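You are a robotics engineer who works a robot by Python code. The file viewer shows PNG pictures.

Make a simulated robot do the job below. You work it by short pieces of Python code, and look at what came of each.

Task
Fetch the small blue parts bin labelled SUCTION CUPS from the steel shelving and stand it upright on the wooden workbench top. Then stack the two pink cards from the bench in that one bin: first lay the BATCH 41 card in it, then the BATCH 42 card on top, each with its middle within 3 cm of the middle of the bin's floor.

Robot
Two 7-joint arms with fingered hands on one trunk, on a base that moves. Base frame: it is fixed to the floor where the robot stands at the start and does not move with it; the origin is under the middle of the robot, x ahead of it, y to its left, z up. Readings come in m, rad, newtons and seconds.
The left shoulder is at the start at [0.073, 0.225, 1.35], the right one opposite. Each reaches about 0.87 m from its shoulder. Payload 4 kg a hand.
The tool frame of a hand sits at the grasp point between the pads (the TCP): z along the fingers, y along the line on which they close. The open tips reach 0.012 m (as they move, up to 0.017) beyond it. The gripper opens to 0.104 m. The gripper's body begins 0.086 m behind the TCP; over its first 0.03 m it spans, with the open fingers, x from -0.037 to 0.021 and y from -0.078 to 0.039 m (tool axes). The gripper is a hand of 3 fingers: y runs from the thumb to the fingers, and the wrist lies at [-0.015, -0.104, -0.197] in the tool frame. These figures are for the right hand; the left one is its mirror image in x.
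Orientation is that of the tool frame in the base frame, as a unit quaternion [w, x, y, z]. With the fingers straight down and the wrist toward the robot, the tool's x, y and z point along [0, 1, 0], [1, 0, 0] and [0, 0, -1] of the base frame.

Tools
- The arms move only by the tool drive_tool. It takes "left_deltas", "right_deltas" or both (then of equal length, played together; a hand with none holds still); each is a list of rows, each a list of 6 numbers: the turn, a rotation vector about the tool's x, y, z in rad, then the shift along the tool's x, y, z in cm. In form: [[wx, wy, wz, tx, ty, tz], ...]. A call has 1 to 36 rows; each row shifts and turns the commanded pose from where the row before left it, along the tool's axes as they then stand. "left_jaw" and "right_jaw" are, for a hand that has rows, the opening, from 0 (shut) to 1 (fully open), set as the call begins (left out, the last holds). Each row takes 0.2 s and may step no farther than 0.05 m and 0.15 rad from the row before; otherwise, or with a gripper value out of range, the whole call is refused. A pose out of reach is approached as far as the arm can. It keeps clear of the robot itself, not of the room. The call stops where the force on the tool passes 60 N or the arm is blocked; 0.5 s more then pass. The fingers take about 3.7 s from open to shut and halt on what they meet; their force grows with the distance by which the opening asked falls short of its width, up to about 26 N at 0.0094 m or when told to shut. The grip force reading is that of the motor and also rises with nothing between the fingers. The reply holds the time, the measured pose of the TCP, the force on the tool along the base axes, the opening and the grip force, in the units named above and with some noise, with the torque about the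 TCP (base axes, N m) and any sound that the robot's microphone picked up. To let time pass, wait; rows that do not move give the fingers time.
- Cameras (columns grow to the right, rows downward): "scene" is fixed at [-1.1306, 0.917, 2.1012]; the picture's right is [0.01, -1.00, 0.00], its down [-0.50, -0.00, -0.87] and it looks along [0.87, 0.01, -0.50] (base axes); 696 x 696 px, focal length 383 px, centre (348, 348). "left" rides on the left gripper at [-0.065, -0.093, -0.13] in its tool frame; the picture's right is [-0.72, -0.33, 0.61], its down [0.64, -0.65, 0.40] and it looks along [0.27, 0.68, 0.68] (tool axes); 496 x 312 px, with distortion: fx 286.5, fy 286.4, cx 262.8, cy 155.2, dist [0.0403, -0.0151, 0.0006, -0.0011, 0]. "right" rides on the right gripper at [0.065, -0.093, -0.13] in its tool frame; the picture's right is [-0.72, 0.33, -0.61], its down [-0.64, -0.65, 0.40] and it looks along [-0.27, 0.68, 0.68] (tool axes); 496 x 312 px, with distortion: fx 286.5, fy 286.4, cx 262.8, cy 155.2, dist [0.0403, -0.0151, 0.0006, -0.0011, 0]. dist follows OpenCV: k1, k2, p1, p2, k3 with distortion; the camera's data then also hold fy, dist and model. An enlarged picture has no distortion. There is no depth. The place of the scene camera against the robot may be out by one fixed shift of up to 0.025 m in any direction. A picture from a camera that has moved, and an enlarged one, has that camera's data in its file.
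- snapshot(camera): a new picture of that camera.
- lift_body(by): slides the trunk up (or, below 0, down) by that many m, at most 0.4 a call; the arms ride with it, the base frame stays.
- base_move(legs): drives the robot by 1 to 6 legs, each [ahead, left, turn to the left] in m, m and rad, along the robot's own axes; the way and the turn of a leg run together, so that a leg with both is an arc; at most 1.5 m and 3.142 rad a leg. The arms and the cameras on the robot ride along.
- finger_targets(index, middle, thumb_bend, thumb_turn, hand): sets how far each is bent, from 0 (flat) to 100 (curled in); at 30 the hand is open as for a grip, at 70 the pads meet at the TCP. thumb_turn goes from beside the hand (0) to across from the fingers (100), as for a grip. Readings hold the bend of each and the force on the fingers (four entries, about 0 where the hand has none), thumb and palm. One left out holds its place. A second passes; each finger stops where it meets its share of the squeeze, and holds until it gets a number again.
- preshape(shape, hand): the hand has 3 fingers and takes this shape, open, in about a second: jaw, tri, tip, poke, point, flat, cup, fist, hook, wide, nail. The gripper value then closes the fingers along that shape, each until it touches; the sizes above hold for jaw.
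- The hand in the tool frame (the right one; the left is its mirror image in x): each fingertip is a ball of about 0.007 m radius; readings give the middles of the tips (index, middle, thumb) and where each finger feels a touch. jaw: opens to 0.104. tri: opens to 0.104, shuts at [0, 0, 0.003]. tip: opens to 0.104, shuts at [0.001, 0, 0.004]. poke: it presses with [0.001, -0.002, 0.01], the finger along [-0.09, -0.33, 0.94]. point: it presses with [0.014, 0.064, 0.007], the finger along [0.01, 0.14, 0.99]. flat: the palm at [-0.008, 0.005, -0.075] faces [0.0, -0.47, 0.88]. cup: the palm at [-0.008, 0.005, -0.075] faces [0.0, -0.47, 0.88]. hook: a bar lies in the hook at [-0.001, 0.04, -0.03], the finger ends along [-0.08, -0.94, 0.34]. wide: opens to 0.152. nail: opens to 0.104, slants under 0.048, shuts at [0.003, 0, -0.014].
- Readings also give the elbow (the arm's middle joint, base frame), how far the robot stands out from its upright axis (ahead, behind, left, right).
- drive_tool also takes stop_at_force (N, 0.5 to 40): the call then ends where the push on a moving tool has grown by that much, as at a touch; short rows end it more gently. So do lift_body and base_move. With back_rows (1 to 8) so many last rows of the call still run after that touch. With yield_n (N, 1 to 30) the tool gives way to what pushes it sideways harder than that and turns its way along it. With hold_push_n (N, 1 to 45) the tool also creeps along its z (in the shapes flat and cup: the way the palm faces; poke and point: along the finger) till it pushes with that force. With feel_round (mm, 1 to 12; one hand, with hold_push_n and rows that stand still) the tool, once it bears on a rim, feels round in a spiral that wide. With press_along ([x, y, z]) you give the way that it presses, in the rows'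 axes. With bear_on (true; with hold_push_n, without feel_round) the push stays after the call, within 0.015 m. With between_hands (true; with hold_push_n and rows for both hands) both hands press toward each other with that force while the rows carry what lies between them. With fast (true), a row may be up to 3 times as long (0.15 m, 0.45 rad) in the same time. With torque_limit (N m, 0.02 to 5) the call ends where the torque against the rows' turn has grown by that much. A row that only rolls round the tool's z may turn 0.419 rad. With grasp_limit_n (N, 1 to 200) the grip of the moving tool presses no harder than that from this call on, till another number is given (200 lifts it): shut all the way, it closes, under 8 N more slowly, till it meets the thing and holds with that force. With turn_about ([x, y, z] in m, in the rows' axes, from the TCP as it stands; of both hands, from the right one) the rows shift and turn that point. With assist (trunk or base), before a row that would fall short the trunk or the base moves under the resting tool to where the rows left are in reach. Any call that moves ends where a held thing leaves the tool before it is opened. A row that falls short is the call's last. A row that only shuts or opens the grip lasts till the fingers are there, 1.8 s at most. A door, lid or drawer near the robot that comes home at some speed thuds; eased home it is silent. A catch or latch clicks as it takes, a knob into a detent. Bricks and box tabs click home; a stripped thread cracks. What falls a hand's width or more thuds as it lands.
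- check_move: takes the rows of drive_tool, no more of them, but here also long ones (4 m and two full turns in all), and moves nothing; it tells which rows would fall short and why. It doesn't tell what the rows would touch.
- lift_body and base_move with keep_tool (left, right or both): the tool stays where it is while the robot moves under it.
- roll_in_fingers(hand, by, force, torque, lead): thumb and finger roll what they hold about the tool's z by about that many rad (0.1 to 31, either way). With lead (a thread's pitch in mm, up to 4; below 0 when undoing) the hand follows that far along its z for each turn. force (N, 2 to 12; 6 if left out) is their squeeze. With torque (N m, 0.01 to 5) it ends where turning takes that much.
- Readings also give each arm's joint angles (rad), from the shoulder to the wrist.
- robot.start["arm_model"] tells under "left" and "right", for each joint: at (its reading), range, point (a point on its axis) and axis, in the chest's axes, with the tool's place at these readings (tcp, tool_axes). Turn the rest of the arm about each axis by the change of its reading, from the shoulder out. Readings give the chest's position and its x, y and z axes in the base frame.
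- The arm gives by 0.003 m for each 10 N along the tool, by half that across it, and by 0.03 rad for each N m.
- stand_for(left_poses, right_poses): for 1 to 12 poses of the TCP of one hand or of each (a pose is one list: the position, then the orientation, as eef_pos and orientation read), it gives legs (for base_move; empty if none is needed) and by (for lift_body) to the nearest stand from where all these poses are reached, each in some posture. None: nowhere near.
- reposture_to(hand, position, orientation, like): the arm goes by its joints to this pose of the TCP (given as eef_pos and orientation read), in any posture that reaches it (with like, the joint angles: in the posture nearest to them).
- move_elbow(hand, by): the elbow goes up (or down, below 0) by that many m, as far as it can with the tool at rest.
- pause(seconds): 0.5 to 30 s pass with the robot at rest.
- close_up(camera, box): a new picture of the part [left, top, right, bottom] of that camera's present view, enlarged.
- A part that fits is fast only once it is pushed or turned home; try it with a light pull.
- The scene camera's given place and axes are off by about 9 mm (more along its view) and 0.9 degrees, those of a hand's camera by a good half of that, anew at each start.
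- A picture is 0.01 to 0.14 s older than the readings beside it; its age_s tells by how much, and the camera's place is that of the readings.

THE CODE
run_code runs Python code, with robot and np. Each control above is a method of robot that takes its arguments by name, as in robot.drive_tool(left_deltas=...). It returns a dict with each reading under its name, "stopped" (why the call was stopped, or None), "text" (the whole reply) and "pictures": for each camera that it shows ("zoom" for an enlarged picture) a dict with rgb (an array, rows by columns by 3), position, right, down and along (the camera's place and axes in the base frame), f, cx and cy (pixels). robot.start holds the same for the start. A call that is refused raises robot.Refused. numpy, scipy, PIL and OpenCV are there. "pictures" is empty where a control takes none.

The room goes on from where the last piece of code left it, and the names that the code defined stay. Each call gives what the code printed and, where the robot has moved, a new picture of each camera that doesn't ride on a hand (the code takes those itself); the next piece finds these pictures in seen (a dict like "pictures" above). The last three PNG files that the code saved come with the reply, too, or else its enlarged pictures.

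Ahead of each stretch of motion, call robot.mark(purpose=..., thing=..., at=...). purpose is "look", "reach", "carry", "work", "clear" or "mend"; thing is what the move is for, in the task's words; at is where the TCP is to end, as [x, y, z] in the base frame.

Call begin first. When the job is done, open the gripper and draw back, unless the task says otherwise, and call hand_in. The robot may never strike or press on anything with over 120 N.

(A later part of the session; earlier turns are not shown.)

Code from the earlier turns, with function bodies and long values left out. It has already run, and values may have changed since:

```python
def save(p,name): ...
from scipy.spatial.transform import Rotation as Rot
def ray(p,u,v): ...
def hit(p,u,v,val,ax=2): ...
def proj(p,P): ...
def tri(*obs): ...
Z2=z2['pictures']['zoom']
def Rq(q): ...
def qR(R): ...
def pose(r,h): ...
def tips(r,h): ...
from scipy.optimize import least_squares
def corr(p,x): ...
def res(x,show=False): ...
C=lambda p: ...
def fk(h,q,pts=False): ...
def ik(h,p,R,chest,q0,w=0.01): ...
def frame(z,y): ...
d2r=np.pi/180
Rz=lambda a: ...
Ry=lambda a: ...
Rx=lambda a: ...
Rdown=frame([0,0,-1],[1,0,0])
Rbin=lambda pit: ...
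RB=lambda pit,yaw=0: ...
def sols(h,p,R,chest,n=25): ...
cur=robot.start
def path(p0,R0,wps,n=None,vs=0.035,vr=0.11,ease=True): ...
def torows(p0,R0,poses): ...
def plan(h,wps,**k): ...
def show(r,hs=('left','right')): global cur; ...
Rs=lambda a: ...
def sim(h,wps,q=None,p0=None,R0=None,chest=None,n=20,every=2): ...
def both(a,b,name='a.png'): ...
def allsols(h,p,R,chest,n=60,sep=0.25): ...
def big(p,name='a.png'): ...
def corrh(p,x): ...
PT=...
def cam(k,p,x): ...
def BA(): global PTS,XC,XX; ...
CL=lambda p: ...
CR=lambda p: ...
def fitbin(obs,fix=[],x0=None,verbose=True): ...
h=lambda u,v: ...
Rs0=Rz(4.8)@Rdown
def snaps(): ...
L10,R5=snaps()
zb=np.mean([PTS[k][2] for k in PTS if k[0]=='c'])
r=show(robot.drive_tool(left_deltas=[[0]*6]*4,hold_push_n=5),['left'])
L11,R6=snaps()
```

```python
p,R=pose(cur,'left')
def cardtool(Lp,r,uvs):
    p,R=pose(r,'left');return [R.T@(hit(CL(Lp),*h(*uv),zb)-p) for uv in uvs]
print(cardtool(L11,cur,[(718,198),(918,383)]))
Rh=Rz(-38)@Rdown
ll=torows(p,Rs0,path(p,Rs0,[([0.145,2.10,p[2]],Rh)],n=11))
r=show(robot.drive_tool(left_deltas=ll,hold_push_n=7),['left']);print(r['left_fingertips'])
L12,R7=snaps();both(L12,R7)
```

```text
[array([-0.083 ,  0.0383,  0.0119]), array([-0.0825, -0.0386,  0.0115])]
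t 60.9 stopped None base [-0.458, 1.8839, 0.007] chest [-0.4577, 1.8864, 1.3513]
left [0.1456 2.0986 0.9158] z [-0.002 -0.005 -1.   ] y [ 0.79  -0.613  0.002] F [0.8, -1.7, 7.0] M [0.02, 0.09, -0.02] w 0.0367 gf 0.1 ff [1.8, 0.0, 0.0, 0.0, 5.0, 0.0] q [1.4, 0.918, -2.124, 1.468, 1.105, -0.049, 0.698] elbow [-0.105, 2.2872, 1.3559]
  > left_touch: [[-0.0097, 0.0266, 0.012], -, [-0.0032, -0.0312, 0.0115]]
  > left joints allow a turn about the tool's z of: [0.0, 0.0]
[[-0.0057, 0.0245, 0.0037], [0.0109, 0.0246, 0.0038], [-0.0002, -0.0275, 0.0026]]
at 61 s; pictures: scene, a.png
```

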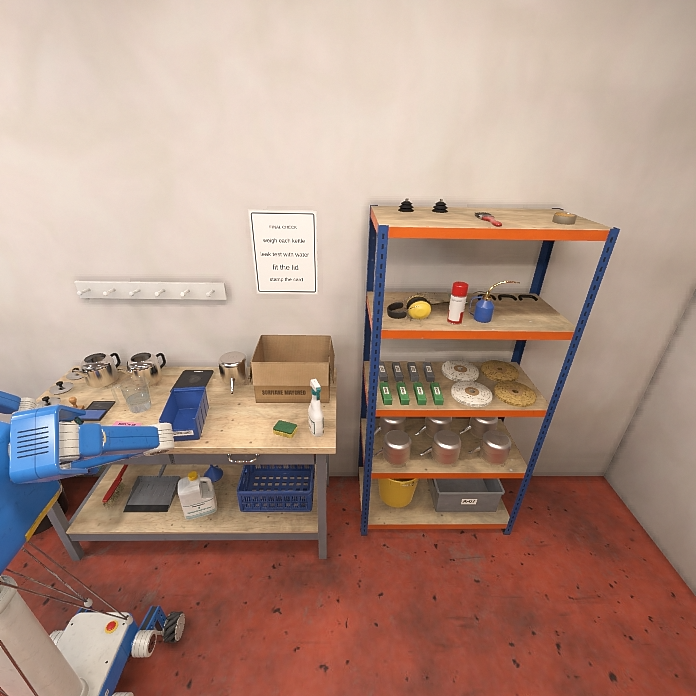

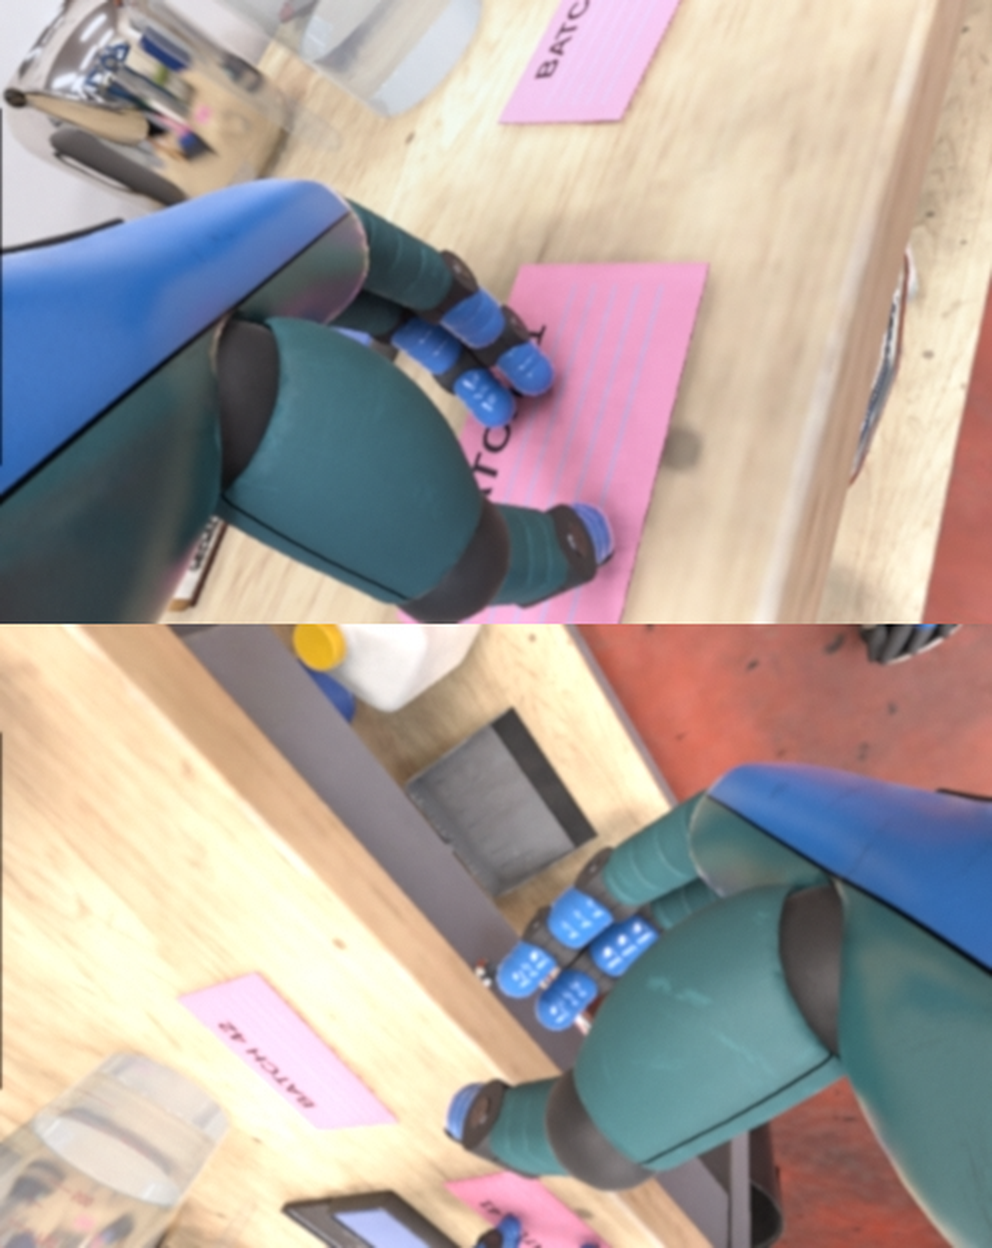

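```python
l12=CL(L12)
print(hit(l12,*h(520,265),zb),hit(l12,*h(709,263),zb),'edge',[hit(l12,*h(*uv),zb) for uv in [(925,0),(845,320),(768,620)]])
robot.mark(purpose='mend',thing='BATCH 41 card',at=[0.097,2.11,0.897])
p,R=pose(cur,'left')
ll=plan('left',[(p+[-0.002,0,0.012],R),([0.097,2.107,0.935],Rs0)],n=10)
c=robot.check_move(left_deltas=ll)['text'];print(c)
if 'every row' in c:
    r=show(robot.drive_tool(left_deltas=ll),['left'])
    r=show(robot.preshape(shape='wide',hand='left'),['left']);print(r['left_fingertips'],r['left_bend'],tips(cur,'left'))
    L13,R8=snaps();both(L13,R8)
WRs=[([0.03,1.95,0.92],RB(0,70)),([0.045,2.0,0.903],RB(0,88)),([0.046,2.05,0.903],RB(0,88))]
q=sim('right',WRs,n=10)
print(robot.check_move(right_deltas=plan('right',WRs))['text'])
```

```text
[0.1966 2.0385 0.9024] [0.1208 2.0321 0.9024] edge [array([0.0852, 1.948 , 0.9024]), array([0.082 , 2.0446, 0.9024]), array([0.0809, 2.1138, 0.9024])]
left rows 10 max step 1.17 turn 0.095
every row is in reach
left fingertips at the last pose, as now bent (base frame): [[0.121, 2.103, 0.925], [0.12, 2.12, 0.925], [0.069, 2.105, 0.926]]
t 63.8 stopped None base [-0.458, 1.884, 0.007] chest [-0.457, 1.8893, 1.3506]
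left [0.096  2.108  0.9289] z [ 0.001  0.007 -1.   ] y [0.997 0.081 0.002] F [0.1, 0.0, 0.2] M [-0.02, 0.0, -0.02] w 0.036 gf 0.0 ff [0.0, 0.0, 0.0, 0.0, 0.0, 0.0] q [0.916, 1.056, -1.435, 1.859, 0.438, -0.976, 1.513] elbow [-0.1735, 2.3489, 1.2733]
  > left joints allow a turn about the tool's z of: [0.873, -2.269]
t 64.7 stopped None base [-0.458, 1.8839, 0.007] chest [-0.4569, 1.8893, 1.3506]
left [0.096  2.1082 0.9287] z [ 0.001  0.007 -1.   ] y [0.997 0.081 0.002] F [0.1, -0.9, 0.2] M [0.02, 0.0, -0.03] w 0.1479 gf 0.0 ff [0.0, 0.0, 0.0, 0.0, 0.0, 0.1] q [0.916, 1.056, -1.435, 1.859, 0.438, -0.976, 1.515] elbow [-0.1735, 2.3489, 1.2733]
[[-0.0059, 0.081, -0.0134], [0.0105, 0.0789, -0.01], [0.0006, -0.0813, -0.0133]] [15.0, 19.0, 0.0, 100.0] [[0.1772 2.1087 0.9422]
 [0.1738 2.1249 0.9389]
 [0.0149 2.1022 0.9419]]
0 [-0.01  1.88  0.97] [ 0.8   0.61 -1.65  2.1  -0.14 -1.39 -1.47] e 0.0 elbow [-0.15  1.53  1.17]
2 [0.   1.89 0.95] [ 0.85  0.73 -1.7   2.05 -0.2  -0.98 -1.58] e 0.0 elbow [-0.15  1.5   1.2 ]
4 [0.02 1.92 0.93] [ 0.93  0.75 -1.75  1.87 -0.24 -0.51 -1.67] e 0.0 elbow [-0.13  1.5   1.22]
6 [0.03 1.96 0.91] [ 1.01  0.65 -1.76  1.57 -0.32 -0.02 -1.72] e 0.0 elbow [-0.11  1.54  1.22]
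8 [0.05 2.03 0.9 ] [ 1.06  0.42 -1.75  1.24 -0.39  0.27 -1.7 ] e 0.0 elbow [-0.09  1.61  1.21]
9 [0.05 2.05 0.9 ] [ 1.07  0.36 -1.76  1.2  -0.41  0.26 -1.66] e 0.0 elbow [-0.09  1.63  1.21]
right rows 16 max step 2.57 turn 0.104
every row is in reach
right fingertips at the last pose, as now bent (base frame): [[0.052, 2.053, 0.879], [0.035, 2.053, 0.879], [0.046, 2.052, 0.926]]
at 65 s; pictures: scene, a.png
```

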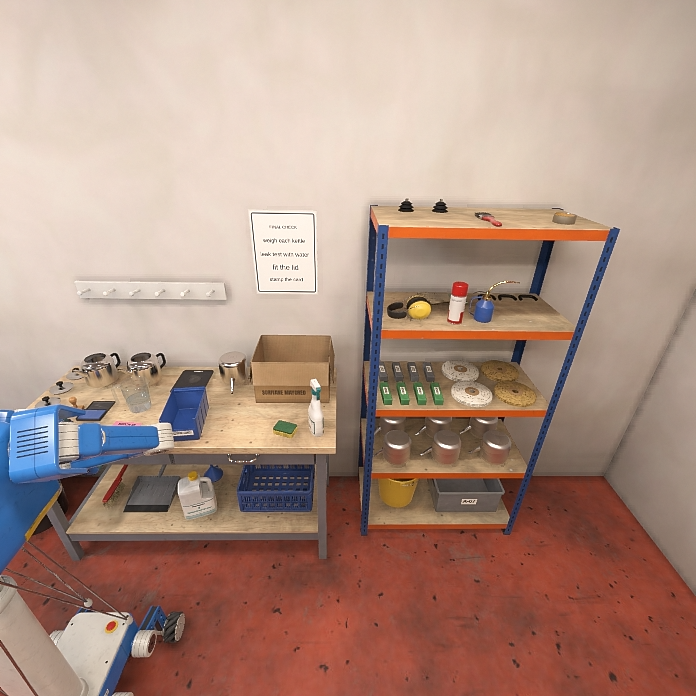

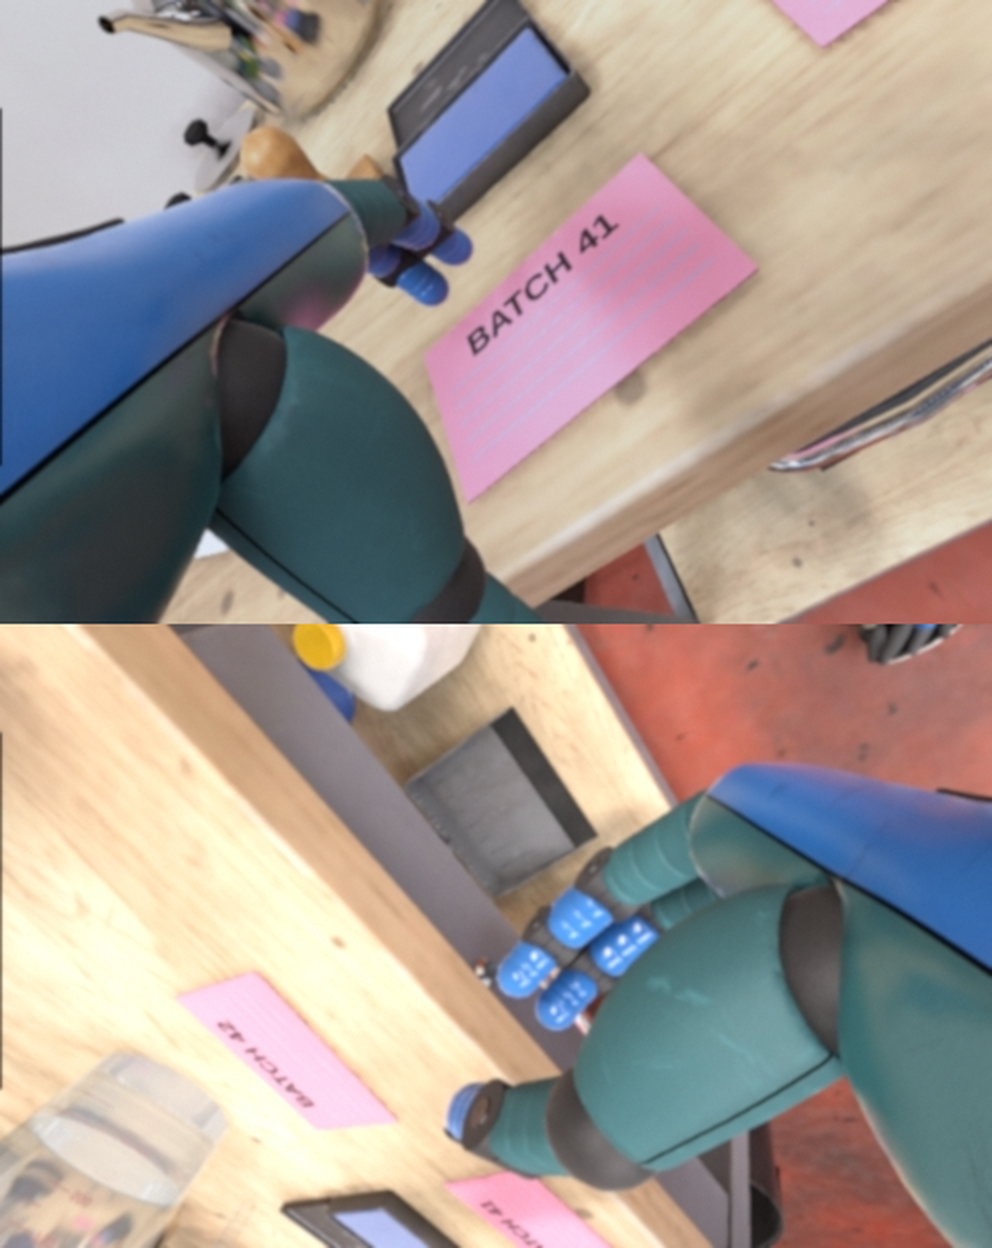

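```python
Rw=Rs0@Ry(0)
Rw=Rz(4.8)@Rx(11)@Rdown
ft=np.array(cur['left_fingertips']);mid=ft[:2].mean(0)
print((ft-mid)@Rw.T)
tgt=np.array([0.180,2.106,0.9022+0.007+0.005])-Rw@mid;print(tgt)
robot.mark(purpose='reach',thing='BATCH 41 card',at=[float(x) for x in tgt])
r=show(robot.drive_tool(left_deltas=plan('left',[(tgt,Rw)],n=6)),['left']);print(tips(cur,'left'))
dn=Rw.T@[0,0,-1.]
r=show(robot.drive_tool(left_deltas=[[0,0,0]+[float(x) for x in dn*0.12]]*10,stop_at_force=3.0),['left']);print(tips(cur,'left'))
r=show(robot.drive_tool(left_deltas=[[0]*6]*3,hold_push_n=4,press_along=[float(x) for x in dn]),['left']);print(r['left_fingertips'],tips(cur,'left'))
L14,R9=snaps();both(L14,R9)
```

```text
[[ 0.0017 -0.0083  0.0001]
 [-0.0017  0.0083 -0.0001]
 [-0.1605 -0.0155  0.0012]]
[0.1003 2.0993 0.9023]
left rows 6 max step 0.67 turn 0.044
t 66.5 stopped None base [-0.458, 1.8839, 0.007] chest [-0.4567, 1.8889, 1.3502]
left [0.1007 2.0989 0.9022] z [-0.012  0.187 -0.982] y [0.997 0.081 0.003] F [0.2, -0.3, -0.7] M [-0.01, -0.02, -0.02] w 0.1515 gf 0.0 ff [0.0, 0.1, 0.0, 0.0, 0.1, 0.1] q [0.96, 0.904, -1.508, 1.758, 0.398, -1.152, 1.487] elbow [-0.1467, 2.3127, 1.2561]
  > left joints allow a turn about the tool's z of: [0.873, -2.443]
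[[0.1846 2.097  0.9157]
 [0.1829 2.1138 0.917 ]
 [0.0179 2.0885 0.9162]]
t 69.2 stopped stopped in row 10 (left hand): the force on the tool changed by as much as was asked; the commanded pose now lies on the row's line, as far along as the tool got base [-0.458, 1.8839, 0.007] chest [-0.4573, 1.8888, 1.3503]
left [0.1005 2.0987 0.8936] z [-0.003  0.184 -0.983] y [0.997 0.08  0.012] F [0.7, -0.2, 2.5] M [0.0, -0.19, 0.04] w 0.1512 gf 0.1 ff [2.4, 0.0, 0.0, 0.1, 0.1, 0.0] q [0.941, 0.89, -1.508, 1.737, 0.365, -1.141, 1.499] elbow [-0.1503, 2.308, 1.2439]
  > left_touch: [[-0.0071, 0.083, -0.0093], -, -]
  > left joints allow a turn about the tool's z of: [0.873, -2.443]
  > stopped in row 10 (left hand): the force on the tool changed by as much as was asked; the commanded pose now lies on the row's line, as far along as the tool got
[[0.1842 2.0964 0.9078]
 [0.1822 2.1149 0.9089]
 [0.0176 2.0884 0.9069]]
t 70.4 stopped None base [-0.458, 1.8839, 0.007] chest [-0.4574, 1.8888, 1.3503]
left [0.0999 2.0971 0.8922] z [-0.006  0.184 -0.983] y [0.997 0.08  0.009] F [-0.5, -0.4, 1.9] M [-0.01, -0.28, 0.02] w 0.152 gf 0.1 ff [2.9, 0.3, 0.0, 0.1, 0.0, 0.1] q [0.939, 0.888, -1.508, 1.737, 0.367, -1.141, 1.497] elbow [-0.1492, 2.3115, 1.2449]
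  > left_mean force: [0.75, -0.08, 2.49]
  > left_touch: [[-0.007, 0.082, -0.01], -, -]
  > right_mean force: [-0.25, -0.24, -0.21]
  > left joints allow a turn about the tool's z of: [0.873, -2.443]
[[-0.0068, 0.0836, -0.0148], [0.0102, 0.0832, -0.0147], [-0.001, -0.0833, -0.0147]] [[0.1839 2.0944 0.9062]
 [0.1821 2.111  0.9093]
 [0.017  2.0867 0.9057]]
at 71 s; pictures: scene, a.png
```

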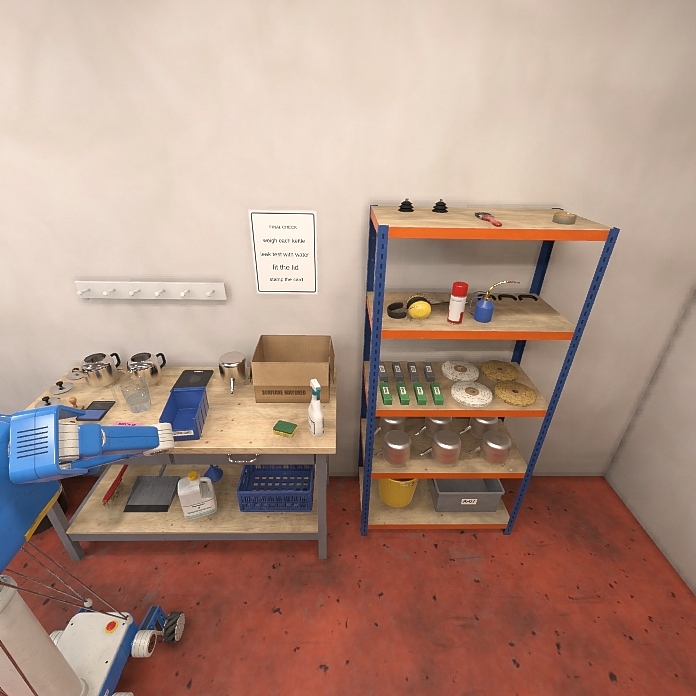

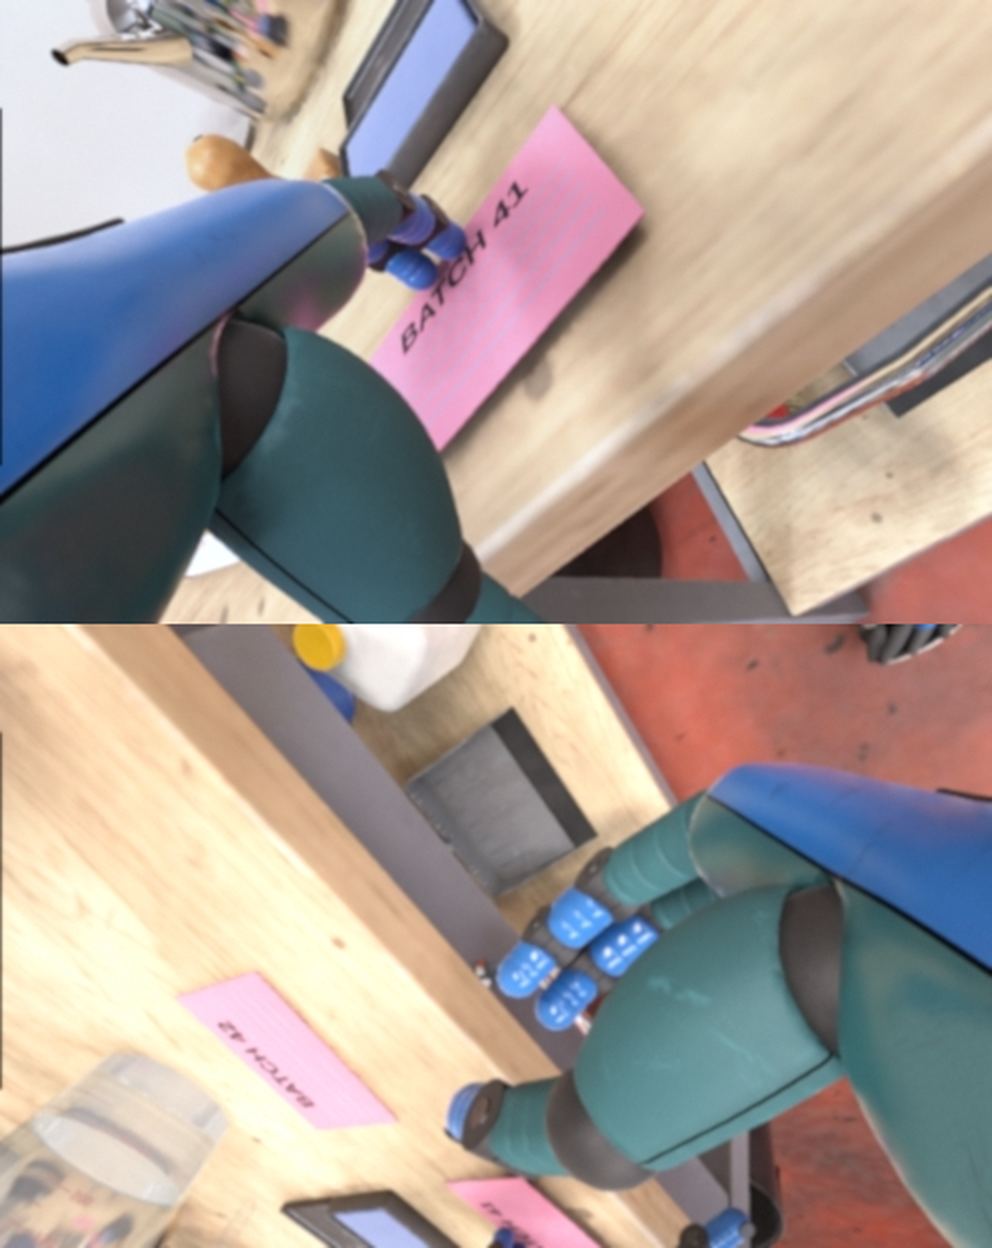

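```python
print('FR',tri((CL(L14),*h(646,214)),(CR(R9),*h(523,1176))),'BR',tri((CL(L14),*h(555,104)),(CR(R9),*h(447,1183))))
robot.mark(purpose='work',thing='BATCH 41 card',at=[0.012,2.097,0.893])
def shift(R,v,n,ease=True):
    w=np.ones(n)
    if ease and n>=4: w[0]=w[-1]=.5
    d=R.T@np.array(v,float)*100
    return [[0,0,0]+[float(x) for x in d*k/w.sum()] for k in w]
r=show(robot.drive_tool(left_deltas=shift(Rw,[-0.04,0,0],8),hold_push_n=2.5,press_along=[float(x) for x in dn]),['left']);print(r['left_fingertips'],tips(cur,'left'))
L15,R10=snaps();both(L15,R10)
```

```text
FR (array([0.116 , 2.0304, 0.9109]), [np.float64(0.0007622330041874557), np.float64(0.0007622330041878473)]) BR (array([0.1857, 2.0355, 0.9068]), [np.float64(0.00040109617642844914), np.float64(0.0004010961764283234)])
t 72.8 stopped None base [-0.458, 1.8839, 0.007] chest [-0.4572, 1.8889, 1.3503]
left [0.0608 2.096  0.8935] z [-0.005  0.186 -0.983] y [0.997 0.08  0.01 ] F [1.3, 1.0, 2.3] M [0.01, -0.22, 0.01] w 0.152 gf 0.0 ff [2.2, 0.7, 0.1, 0.0, 0.0, 0.1] q [0.888, 0.935, -1.51, 1.871, 0.302, -1.215, 1.552] elbow [-0.1652, 2.3243, 1.2423]
  > left_touch: [[-0.0073, 0.0829, -0.0094], [0.0068, 0.0869, -0.0062], -]
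  > left joints allow a turn about the tool's z of: [1.047, -1.92]
[[-0.0055, 0.0808, -0.0141], [0.0117, 0.0832, -0.013], [-0.001, -0.0833, -0.0147]] [[ 0.1418  2.0945  0.9072]
 [ 0.1428  2.1117  0.9093]
 [-0.0221  2.0856  0.9069]]
at 73 s; pictures: scene, a.png
```

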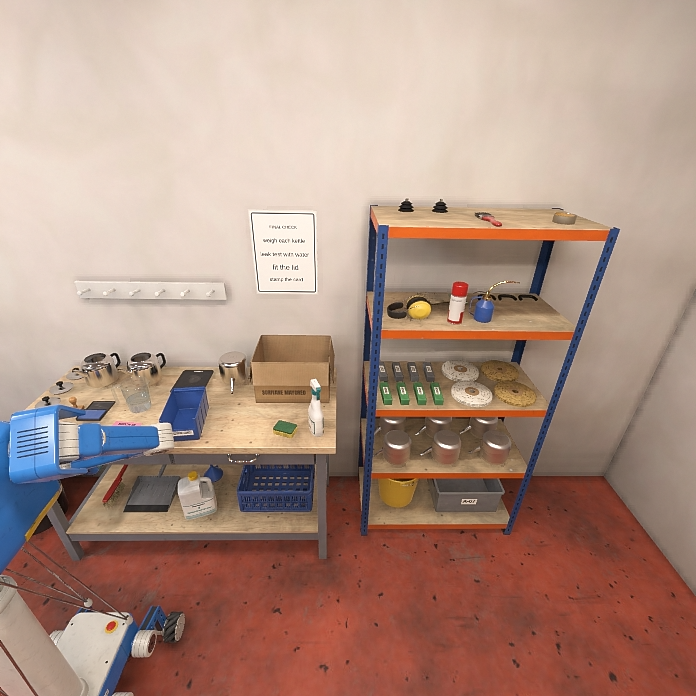

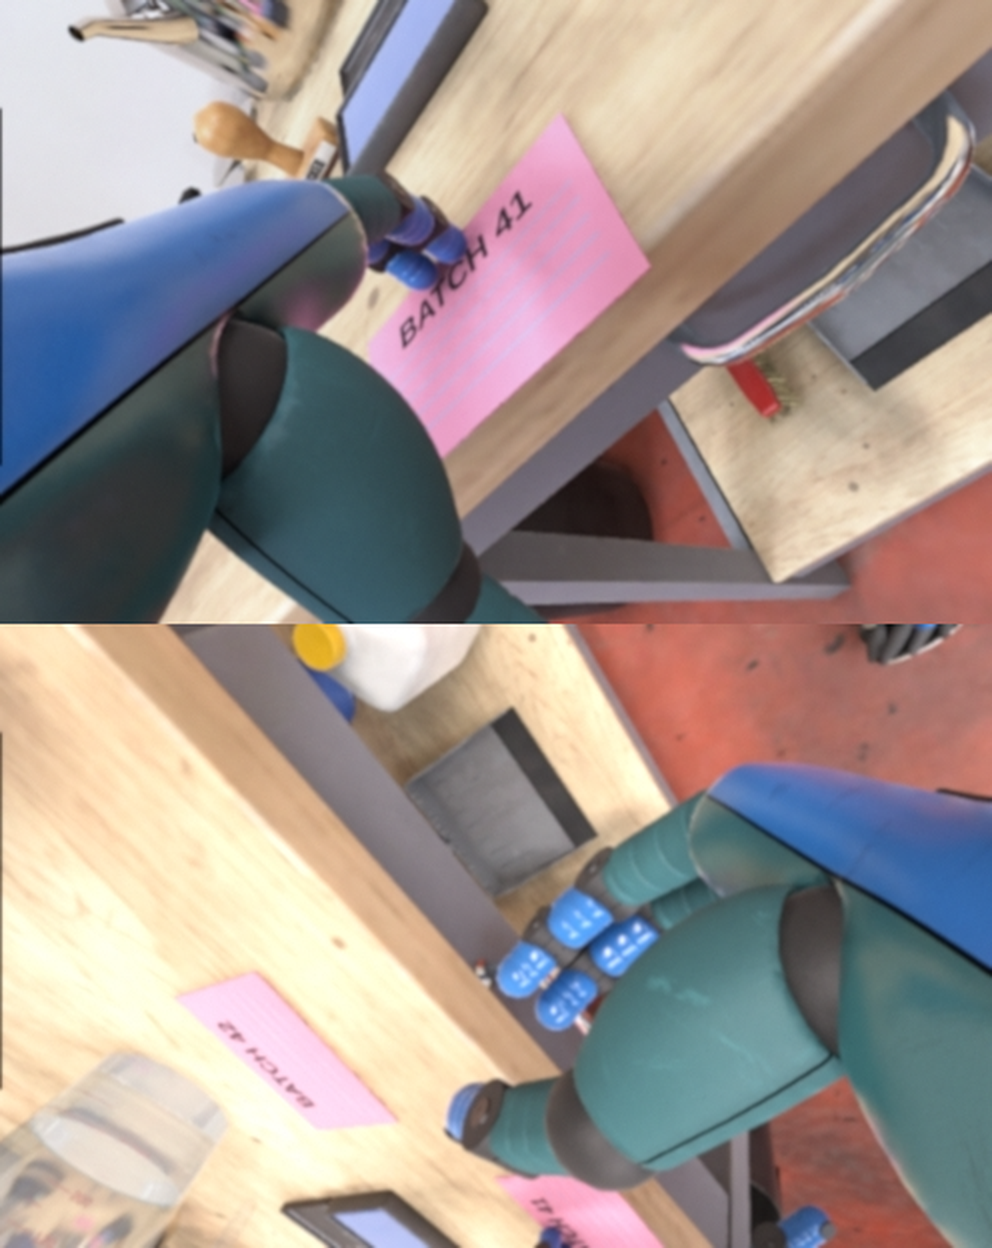

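```python
l15=CL(L15)
A,B,D=hit(l15,*h(561,113),zb),hit(l15,*h(651,265),zb),hit(l15,*h(367,346),zb);print(A,B,D,(B+D)/2,np.arctan2(*(D-A)[[1,0]])/d2r)
print('edge',[hit(l15,*h(*uv),zb) for uv in [(885,0),(760,112),(640,218)]],[hit(l15,*h(*uv),zb-0.035) for uv in [(992,50),(675,327),(462,522)]])
ctr=(B+D)/2;dx=0.073-ctr[0];print(dx)
r=show(robot.drive_tool(left_deltas=shift(Rw,[dx,0,0],9)+[[0]*6],hold_push_n=2.5,press_along=[float(x) for x in dn],bear_on=True),['left']);print(r['left_fingertips'],tips(cur,'left'))
L16,R11=snaps();both(L16,R11)
```

```text
[0.1465 2.0374 0.9024] [0.0715 2.0392 0.9024] [0.1503 2.1646 0.9024] [0.1109 2.1019 0.9024] 88.27633271254555
edge [array([0.0794, 1.9706, 0.9024]), array([0.082 , 1.9993, 0.9024]), array([0.0857, 2.035 , 0.9024])] [array([0.0787, 1.9588, 0.8674]), array([0.0779, 2.0551, 0.8674]), array([0.0747, 2.1681, 0.8674])]
-0.03789265108827461
t 75.3 stopped None base [-0.458, 1.8839, 0.007] chest [-0.4575, 1.8888, 1.3503]
left [0.0208 2.0979 0.8934] z [-0.005  0.186 -0.983] y [0.997 0.083 0.011] F [0.1, -0.1, 3.2] M [0.02, -0.22, -0.04] w 0.152 gf 0.0 ff [2.0, 1.0, 0.0, 0.0, 0.1, 0.1] q [0.836, 0.974, -1.518, 1.988, 0.236, -1.283, 1.595] elbow [-0.1816, 2.3347, 1.2388]
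  > left_still pressing with: 2.5
  > left_touch: [[-0.0072, 0.082, -0.0086], [0.007, 0.0872, -0.0059], -]
  > left joints allow a turn about the tool's z of: [1.396, -1.745]
[[-0.006, 0.0828, -0.0143], [0.0108, 0.0825, -0.0137], [-0.001, -0.0833, -0.0147]] [[ 0.1039  2.0962  0.9072]
 [ 0.1022  2.1128  0.9097]
 [-0.0621  2.0873  0.9068]]
at 75 s; pictures: scene, a.png
```

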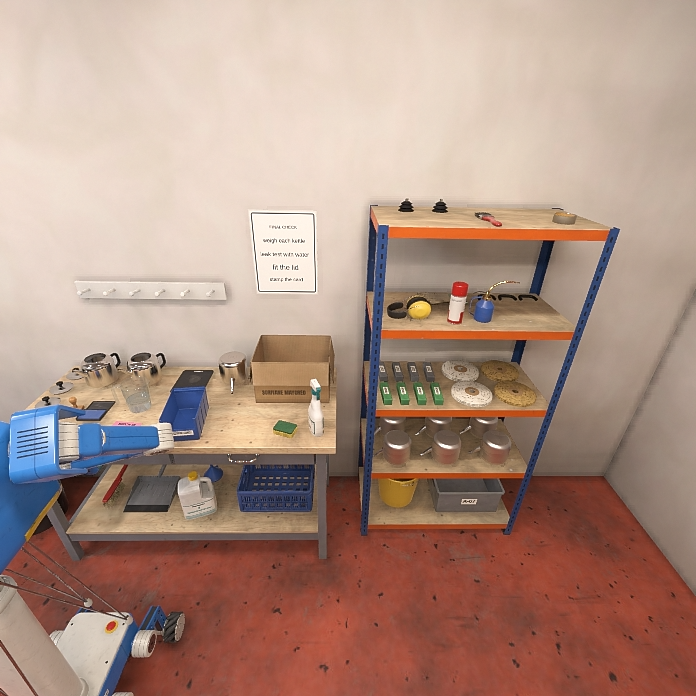

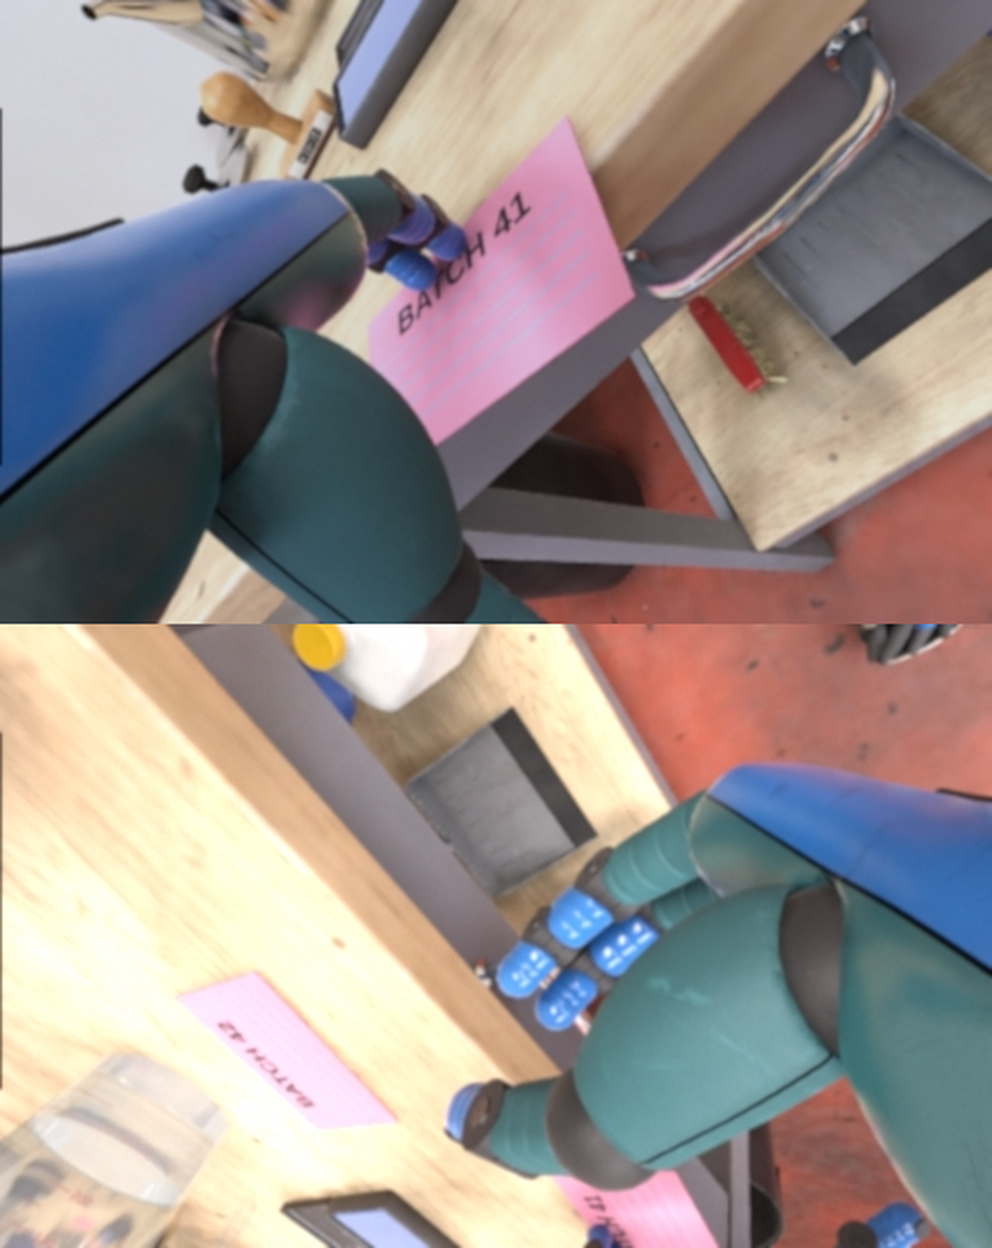

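```python
CARD={'BR':np.array([-0.0635,-0.038,0]),'FR':np.array([-0.0635,0.038,0]),'BL':np.array([0.0635,-0.038,0]),'FL':np.array([0.0635,0.038,0])}
def fitcard(obs,x0,lines=[],prior=None):
    def f(x):
        R=Rot.from_euler('ZYX',x[:3]).as_matrix();r=[]
        for p,uv,n in obs: r+=list(proj(p,R@CARD[n]+x[3:])-uv)
        for p,uv,a,b in lines:
            o,d=ray(p,*uv);A=R@CARD[a]+x[3:]-o;B=R@CARD[b]+x[3:]-o;nn=np.cross(A,B);r.append(p['f']*d@nn/np.linalg.norm(nn))
        if prior: r+=list(prior(x,R))
        return np.array(r)
    so=least_squares(f,x0,x_scale=[1,1,1,.1,.1,.1]);x=so.x;R=Rot.from_euler('ZYX',x[:3]).as_matrix()
    print('ypr',x[:3]/d2r,'ctr',x[3:],'res',so.fun.round(1))
    for n in CARD: print(' ',n,R@CARD[n]+x[3:])
    return R,x[3:]
l16=CL(L16);r11=CR(R11)
Rc,pc=fitcard([(l16,h(568,116),'BR'),(l16,h(634,297),'FR'),(l16,h(368,324),'BL')],[1.45,0,0,0.073,2.1,0.902],
  lines=[(l16,h(440,442),'FR','FL'),(r11,h(676,1172),'FR','FL'),(r11,h(717,1245),'FR','FL'),(r11,h(556,1180),'BR','BL')],prior=lambda x,R:[((R@[0,-0.02,0])[2]+x[5]-0.902)/0.0005])
yaw=np.arctan2(Rc[1,0],Rc[0,0])/d2r
for off in [0.012,0.015,0.018]: print(off,Rc@[-0.0635+0.017,off,0]+pc)
```

```text
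ypr [81.7119 -0.0805 -0.0002] ctr [0.0767 2.1035 0.9022] res [-0.3  0.5  0.6  0.4  0.6  0.1 -0.  -1.1 -0.8 -0.2  0.4]
  BR [0.1051 2.0352 0.9021]
  FR [0.0299 2.0461 0.9021]
  BL [0.1235 2.1608 0.9023]
  FL [0.0483 2.1718 0.9023]
0.012 [0.0581 2.0592 0.9021]
0.015 [0.0552 2.0596 0.9021]
0.018 [0.0522 2.0601 0.9021]
at 75 s; pictures: none, as the robot has not moved
```

```python
Rg=RB(0,80);pg=np.array([0.052,2.060,0.902])
WRs=[([0.028,1.96,0.915],RB(0,68)),(pg-0.055*Rg[:,2],Rg),(pg,Rg)]
rr=plan('right',WRs,vs=0.018);c=robot.check_move(right_deltas=rr)['text'];print(c)
if 'every row' in c:
    robot.mark(purpose='reach',thing='BATCH 41 card',at=[float(x) for x in pg])
    r=show(robot.drive_tool(right_deltas=rr));print(tips(cur,'right'))
    L17,R12=snaps();both(L17,R12)
```

```text
right rows 17 max step 1.84 turn 0.106
every row is in reach
right fingertips at the last pose, as now bent (base frame): [[0.059, 2.062, 0.878], [0.042, 2.065, 0.878], [0.053, 2.062, 0.925]]
t 79.2 stopped None base [-0.458, 1.8839, 0.007] chest [-0.4571, 1.8893, 1.3503]
left [0.0219 2.0981 0.8945] z [-0.008  0.186 -0.983] y [0.997 0.083 0.008] F [-0.1, 0.3, 1.9] M [0.01, -0.19, -0.03] w 0.1512 gf 0.1 ff [2.2, 0.3, 0.0, 0.1, 0.0, 0.0] q [0.836, 0.976, -1.517, 1.991, 0.237, -1.281, 1.593] elbow [-0.1816, 2.3347, 1.2388]
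right [0.0508 2.0593 0.9014] z [ 0.169  0.986 -0.004] y [-0.003 -0.004 -1.   ] F [-0.1, -1.0, -0.8] M [0.01, -0.02, 0.02] w 0.0305 gf 0.1 ff [0.0, 0.1, 0.0, 0.0, 0.0, 0.0] q [1.08, 0.365, -1.789, 1.278, -0.419, 0.066, -1.546] elbow [-0.0905, 1.6337, 1.2129]
  > left_still pressing with: 2.5
  > left_touch: [[-0.007, 0.0826, -0.0089], [0.0072, 0.0868, -0.0068], -]
  > right joints allow a turn about the tool's z of: [1.047, -2.094]
[[0.057  2.0613 0.8785]
 [0.0402 2.0644 0.8783]
 [0.0517 2.0622 0.9249]]
at 79 s; pictures: scene, a.png
```

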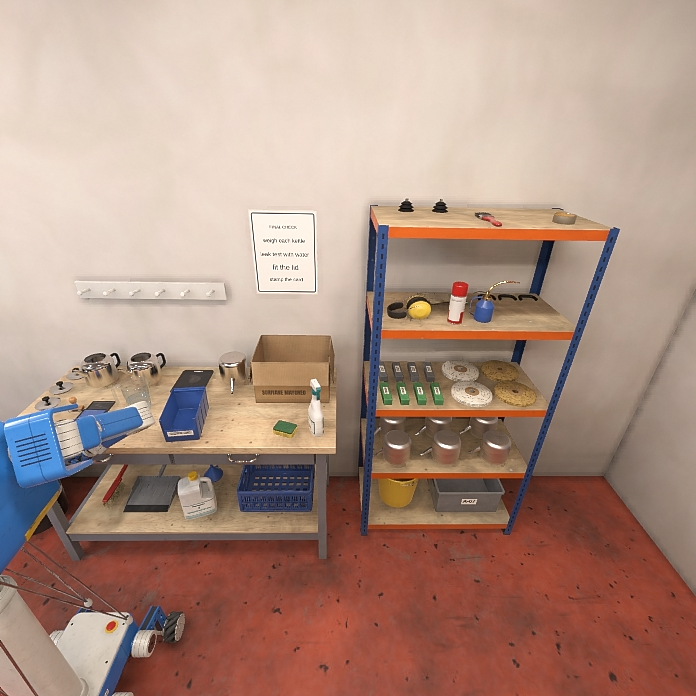

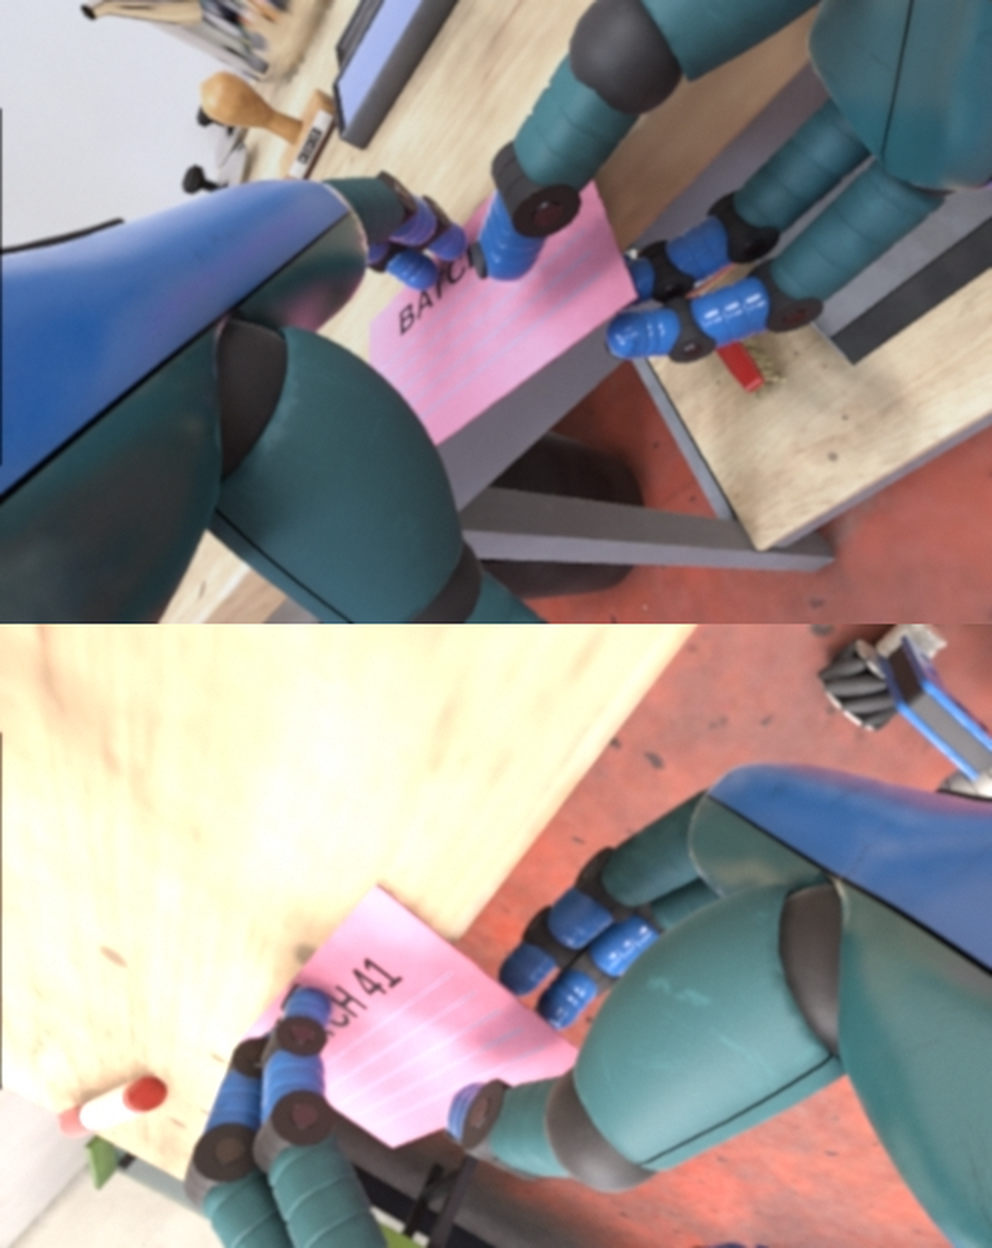

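```python
l17=CL(L17);r12=CR(R12)
Rc,pc=fitcard([(l17,h(635,298),'FR'),(l17,h(369,324),'BL'),(r12,h(376,884),'BR'),(r12,h(392,1148),'FL')],[1.43,0,0,0.076,2.1,0.902],lines=[(l17,h(440,443),'FR','FL'),(r12,h(577,1046),'FR','BR')])
print((tips(cur,'right')-pc)@Rc)
print('edge',hit(r12,*h(700,626),zb),hit(r12,*h(462,935),zb))
t=(tips(cur,'right')-pc)@Rc
if t[:,0].min()>-0.054 and t[:,1].max()<0.034:
    r=show(robot.drive_tool(right_deltas=[[0]*6]*2,right_jaw=0,grasp_limit_n=6));print(r['right_fingertips'])
    L18,R13=snaps();both(L18,R13)
```

```text
ypr [82.0609 -1.0959  0.6794] ctr [0.0776 2.105  0.9024] res [ 1.5 -0.  -0.2  0.9 -0.1 -0.1 -0.6 -0.5 -0.4  1.3]
  BR [0.1064 2.0369 0.9008]
  FR [0.0312 2.0473 0.9017]
  BL [0.124  2.1626 0.9032]
  FL [0.0487 2.1731 0.9041]
[[-0.0466  0.0141 -0.0232]
 [-0.0458  0.0311 -0.0236]
 [-0.0455  0.02    0.0231]]
edge [0.0827 1.9469 0.9024] [0.0817 2.0326 0.9024]
t 81.0 stopped None base [-0.458, 1.884, 0.007] chest [-0.4569, 1.8896, 1.3503]
left [0.022  2.0982 0.8944] z [-0.006  0.184 -0.983] y [0.997 0.083 0.009] F [-0.7, -0.7, 2.1] M [0.02, -0.21, -0.04] w 0.1519 gf 0.1 ff [1.6, 0.6, 0.0, 0.1, 0.1, 0.0] q [0.836, 0.976, -1.517, 1.991, 0.237, -1.283, 1.593] elbow [-0.1816, 2.3347, 1.2388]
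right [0.0511 2.0595 0.9012] z [ 0.17   0.985 -0.004] y [-0.002 -0.004 -1.   ] F [1.2, 0.5, 0.4] M [0.0, 0.02, 0.01] w 0.0014 gf 6.0 ff [3.8, 1.4, 0.1, 0.1, 4.9, 0.0] q [1.08, 0.365, -1.789, 1.278, -0.417, 0.066, -1.545] elbow [-0.0905, 1.6337, 1.2129]
  > left_mean force: [-0.08, -0.38, 2.4]
  > left_still pressing with: 2.5
  > left_touch: [[-0.0068, 0.0825, -0.0088], [0.0073, 0.0867, -0.006], -]
  > right_mean force: [0.15, 0.28, 0.0]
  > right_touch: [[0.0057, 0.0008, 0.0032], [-0.0115, 0.0009, 0.0029], [0.0006, -0.0002, 0.0015]]
  > right joints allow a turn about the tool's z of: [1.047, -2.094]
[[0.0062, 0.0062, 0.0043], [-0.0106, 0.0066, 0.0032], [0.0, -0.0073, 0.0017]]
at 81 s; pictures: scene, a.png
```

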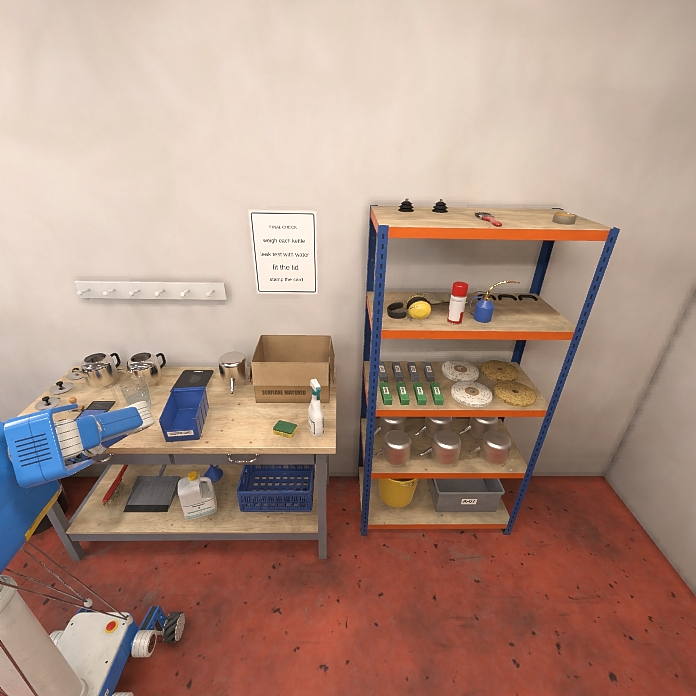

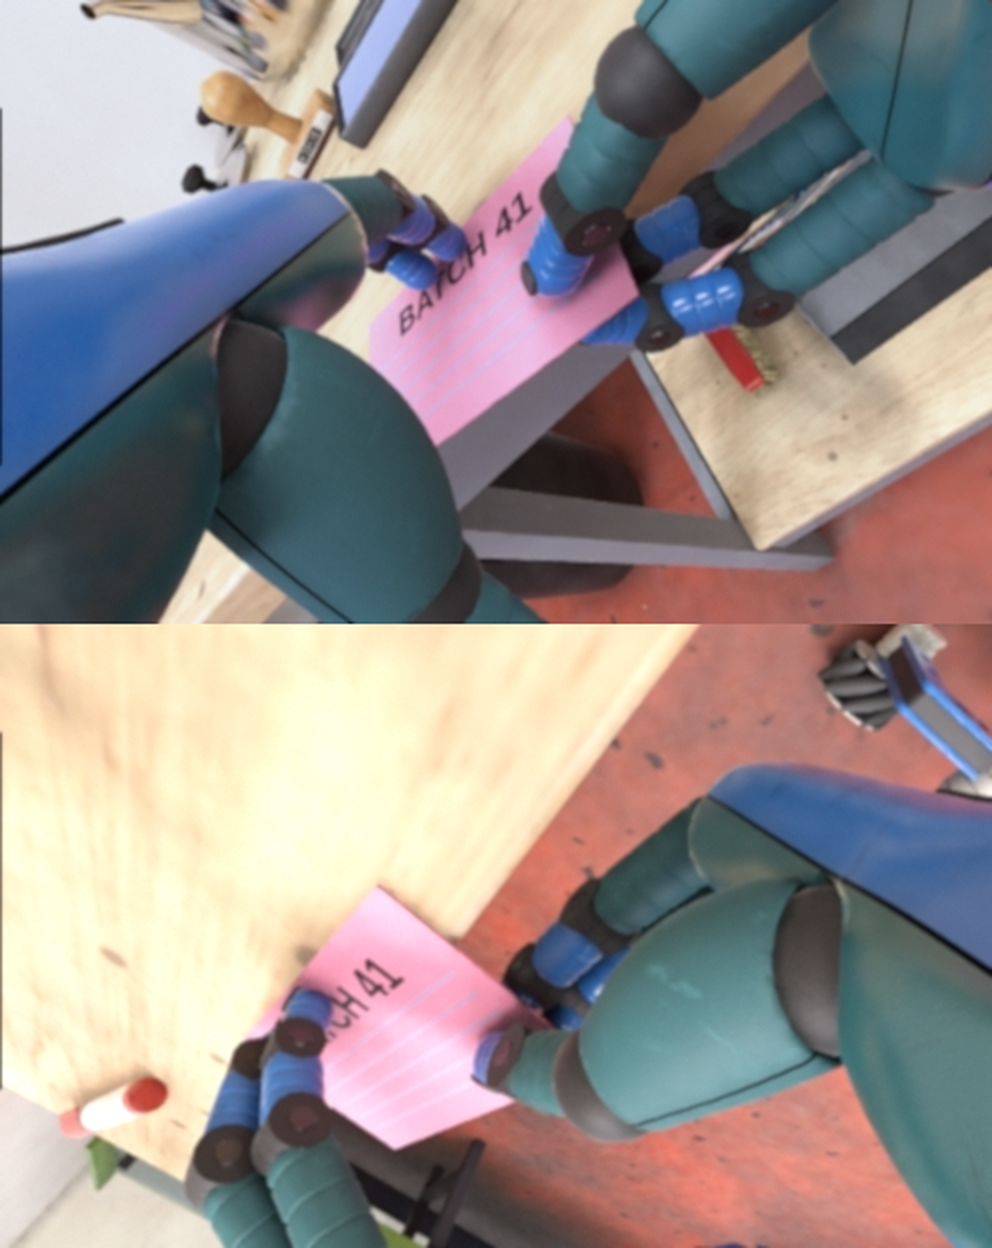

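```python
p,R=pose(cur,'right');l18=CL(L18)
def ontool(cam_,uv,xt):
    o,d=ray(cam_,*uv);o=R.T@(o-p);d=R.T@d;return o+d*(xt-o[0])/d[0]
for n,uv,xt in [('DIP',(657,333),-0.02),('PIP',(767,305),-0.022),('MCP',(915,200),-0.022),('back',(960,192),-0.02),('back2',(992,185),-0.02),('thumbIP',(597,232),-0.009),('thumbMCP',(645,85),0)]: print(n,ontool(l18,h(*uv),xt))
Z20=robot.close_up(camera='scene',box=[126,355,242,471])['pictures']['zoom'];save(Z20,'b.png')
Rct=R.T@Rc;pct=R.T@(pc-p);print(Rct,pct)
```

```text
DIP [-0.02    0.0139 -0.0094]
PIP [-0.022   0.0275 -0.0341]
MCP [-0.022   0.0213 -0.0724]
back [-0.02    0.0316 -0.0794]
back2 [-0.02    0.036  -0.0846]
thumbIP [-0.009  -0.0188 -0.0209]
thumbMCP [ 0.     -0.0329 -0.0499]
[[-0.0328 -0.9994  0.0114]
 [-0.0234 -0.0107 -0.9997]
 [ 0.9992 -0.033  -0.0231]] [ 0.0183 -0.0015  0.0493]
at 81 s; pictures: b.png
```

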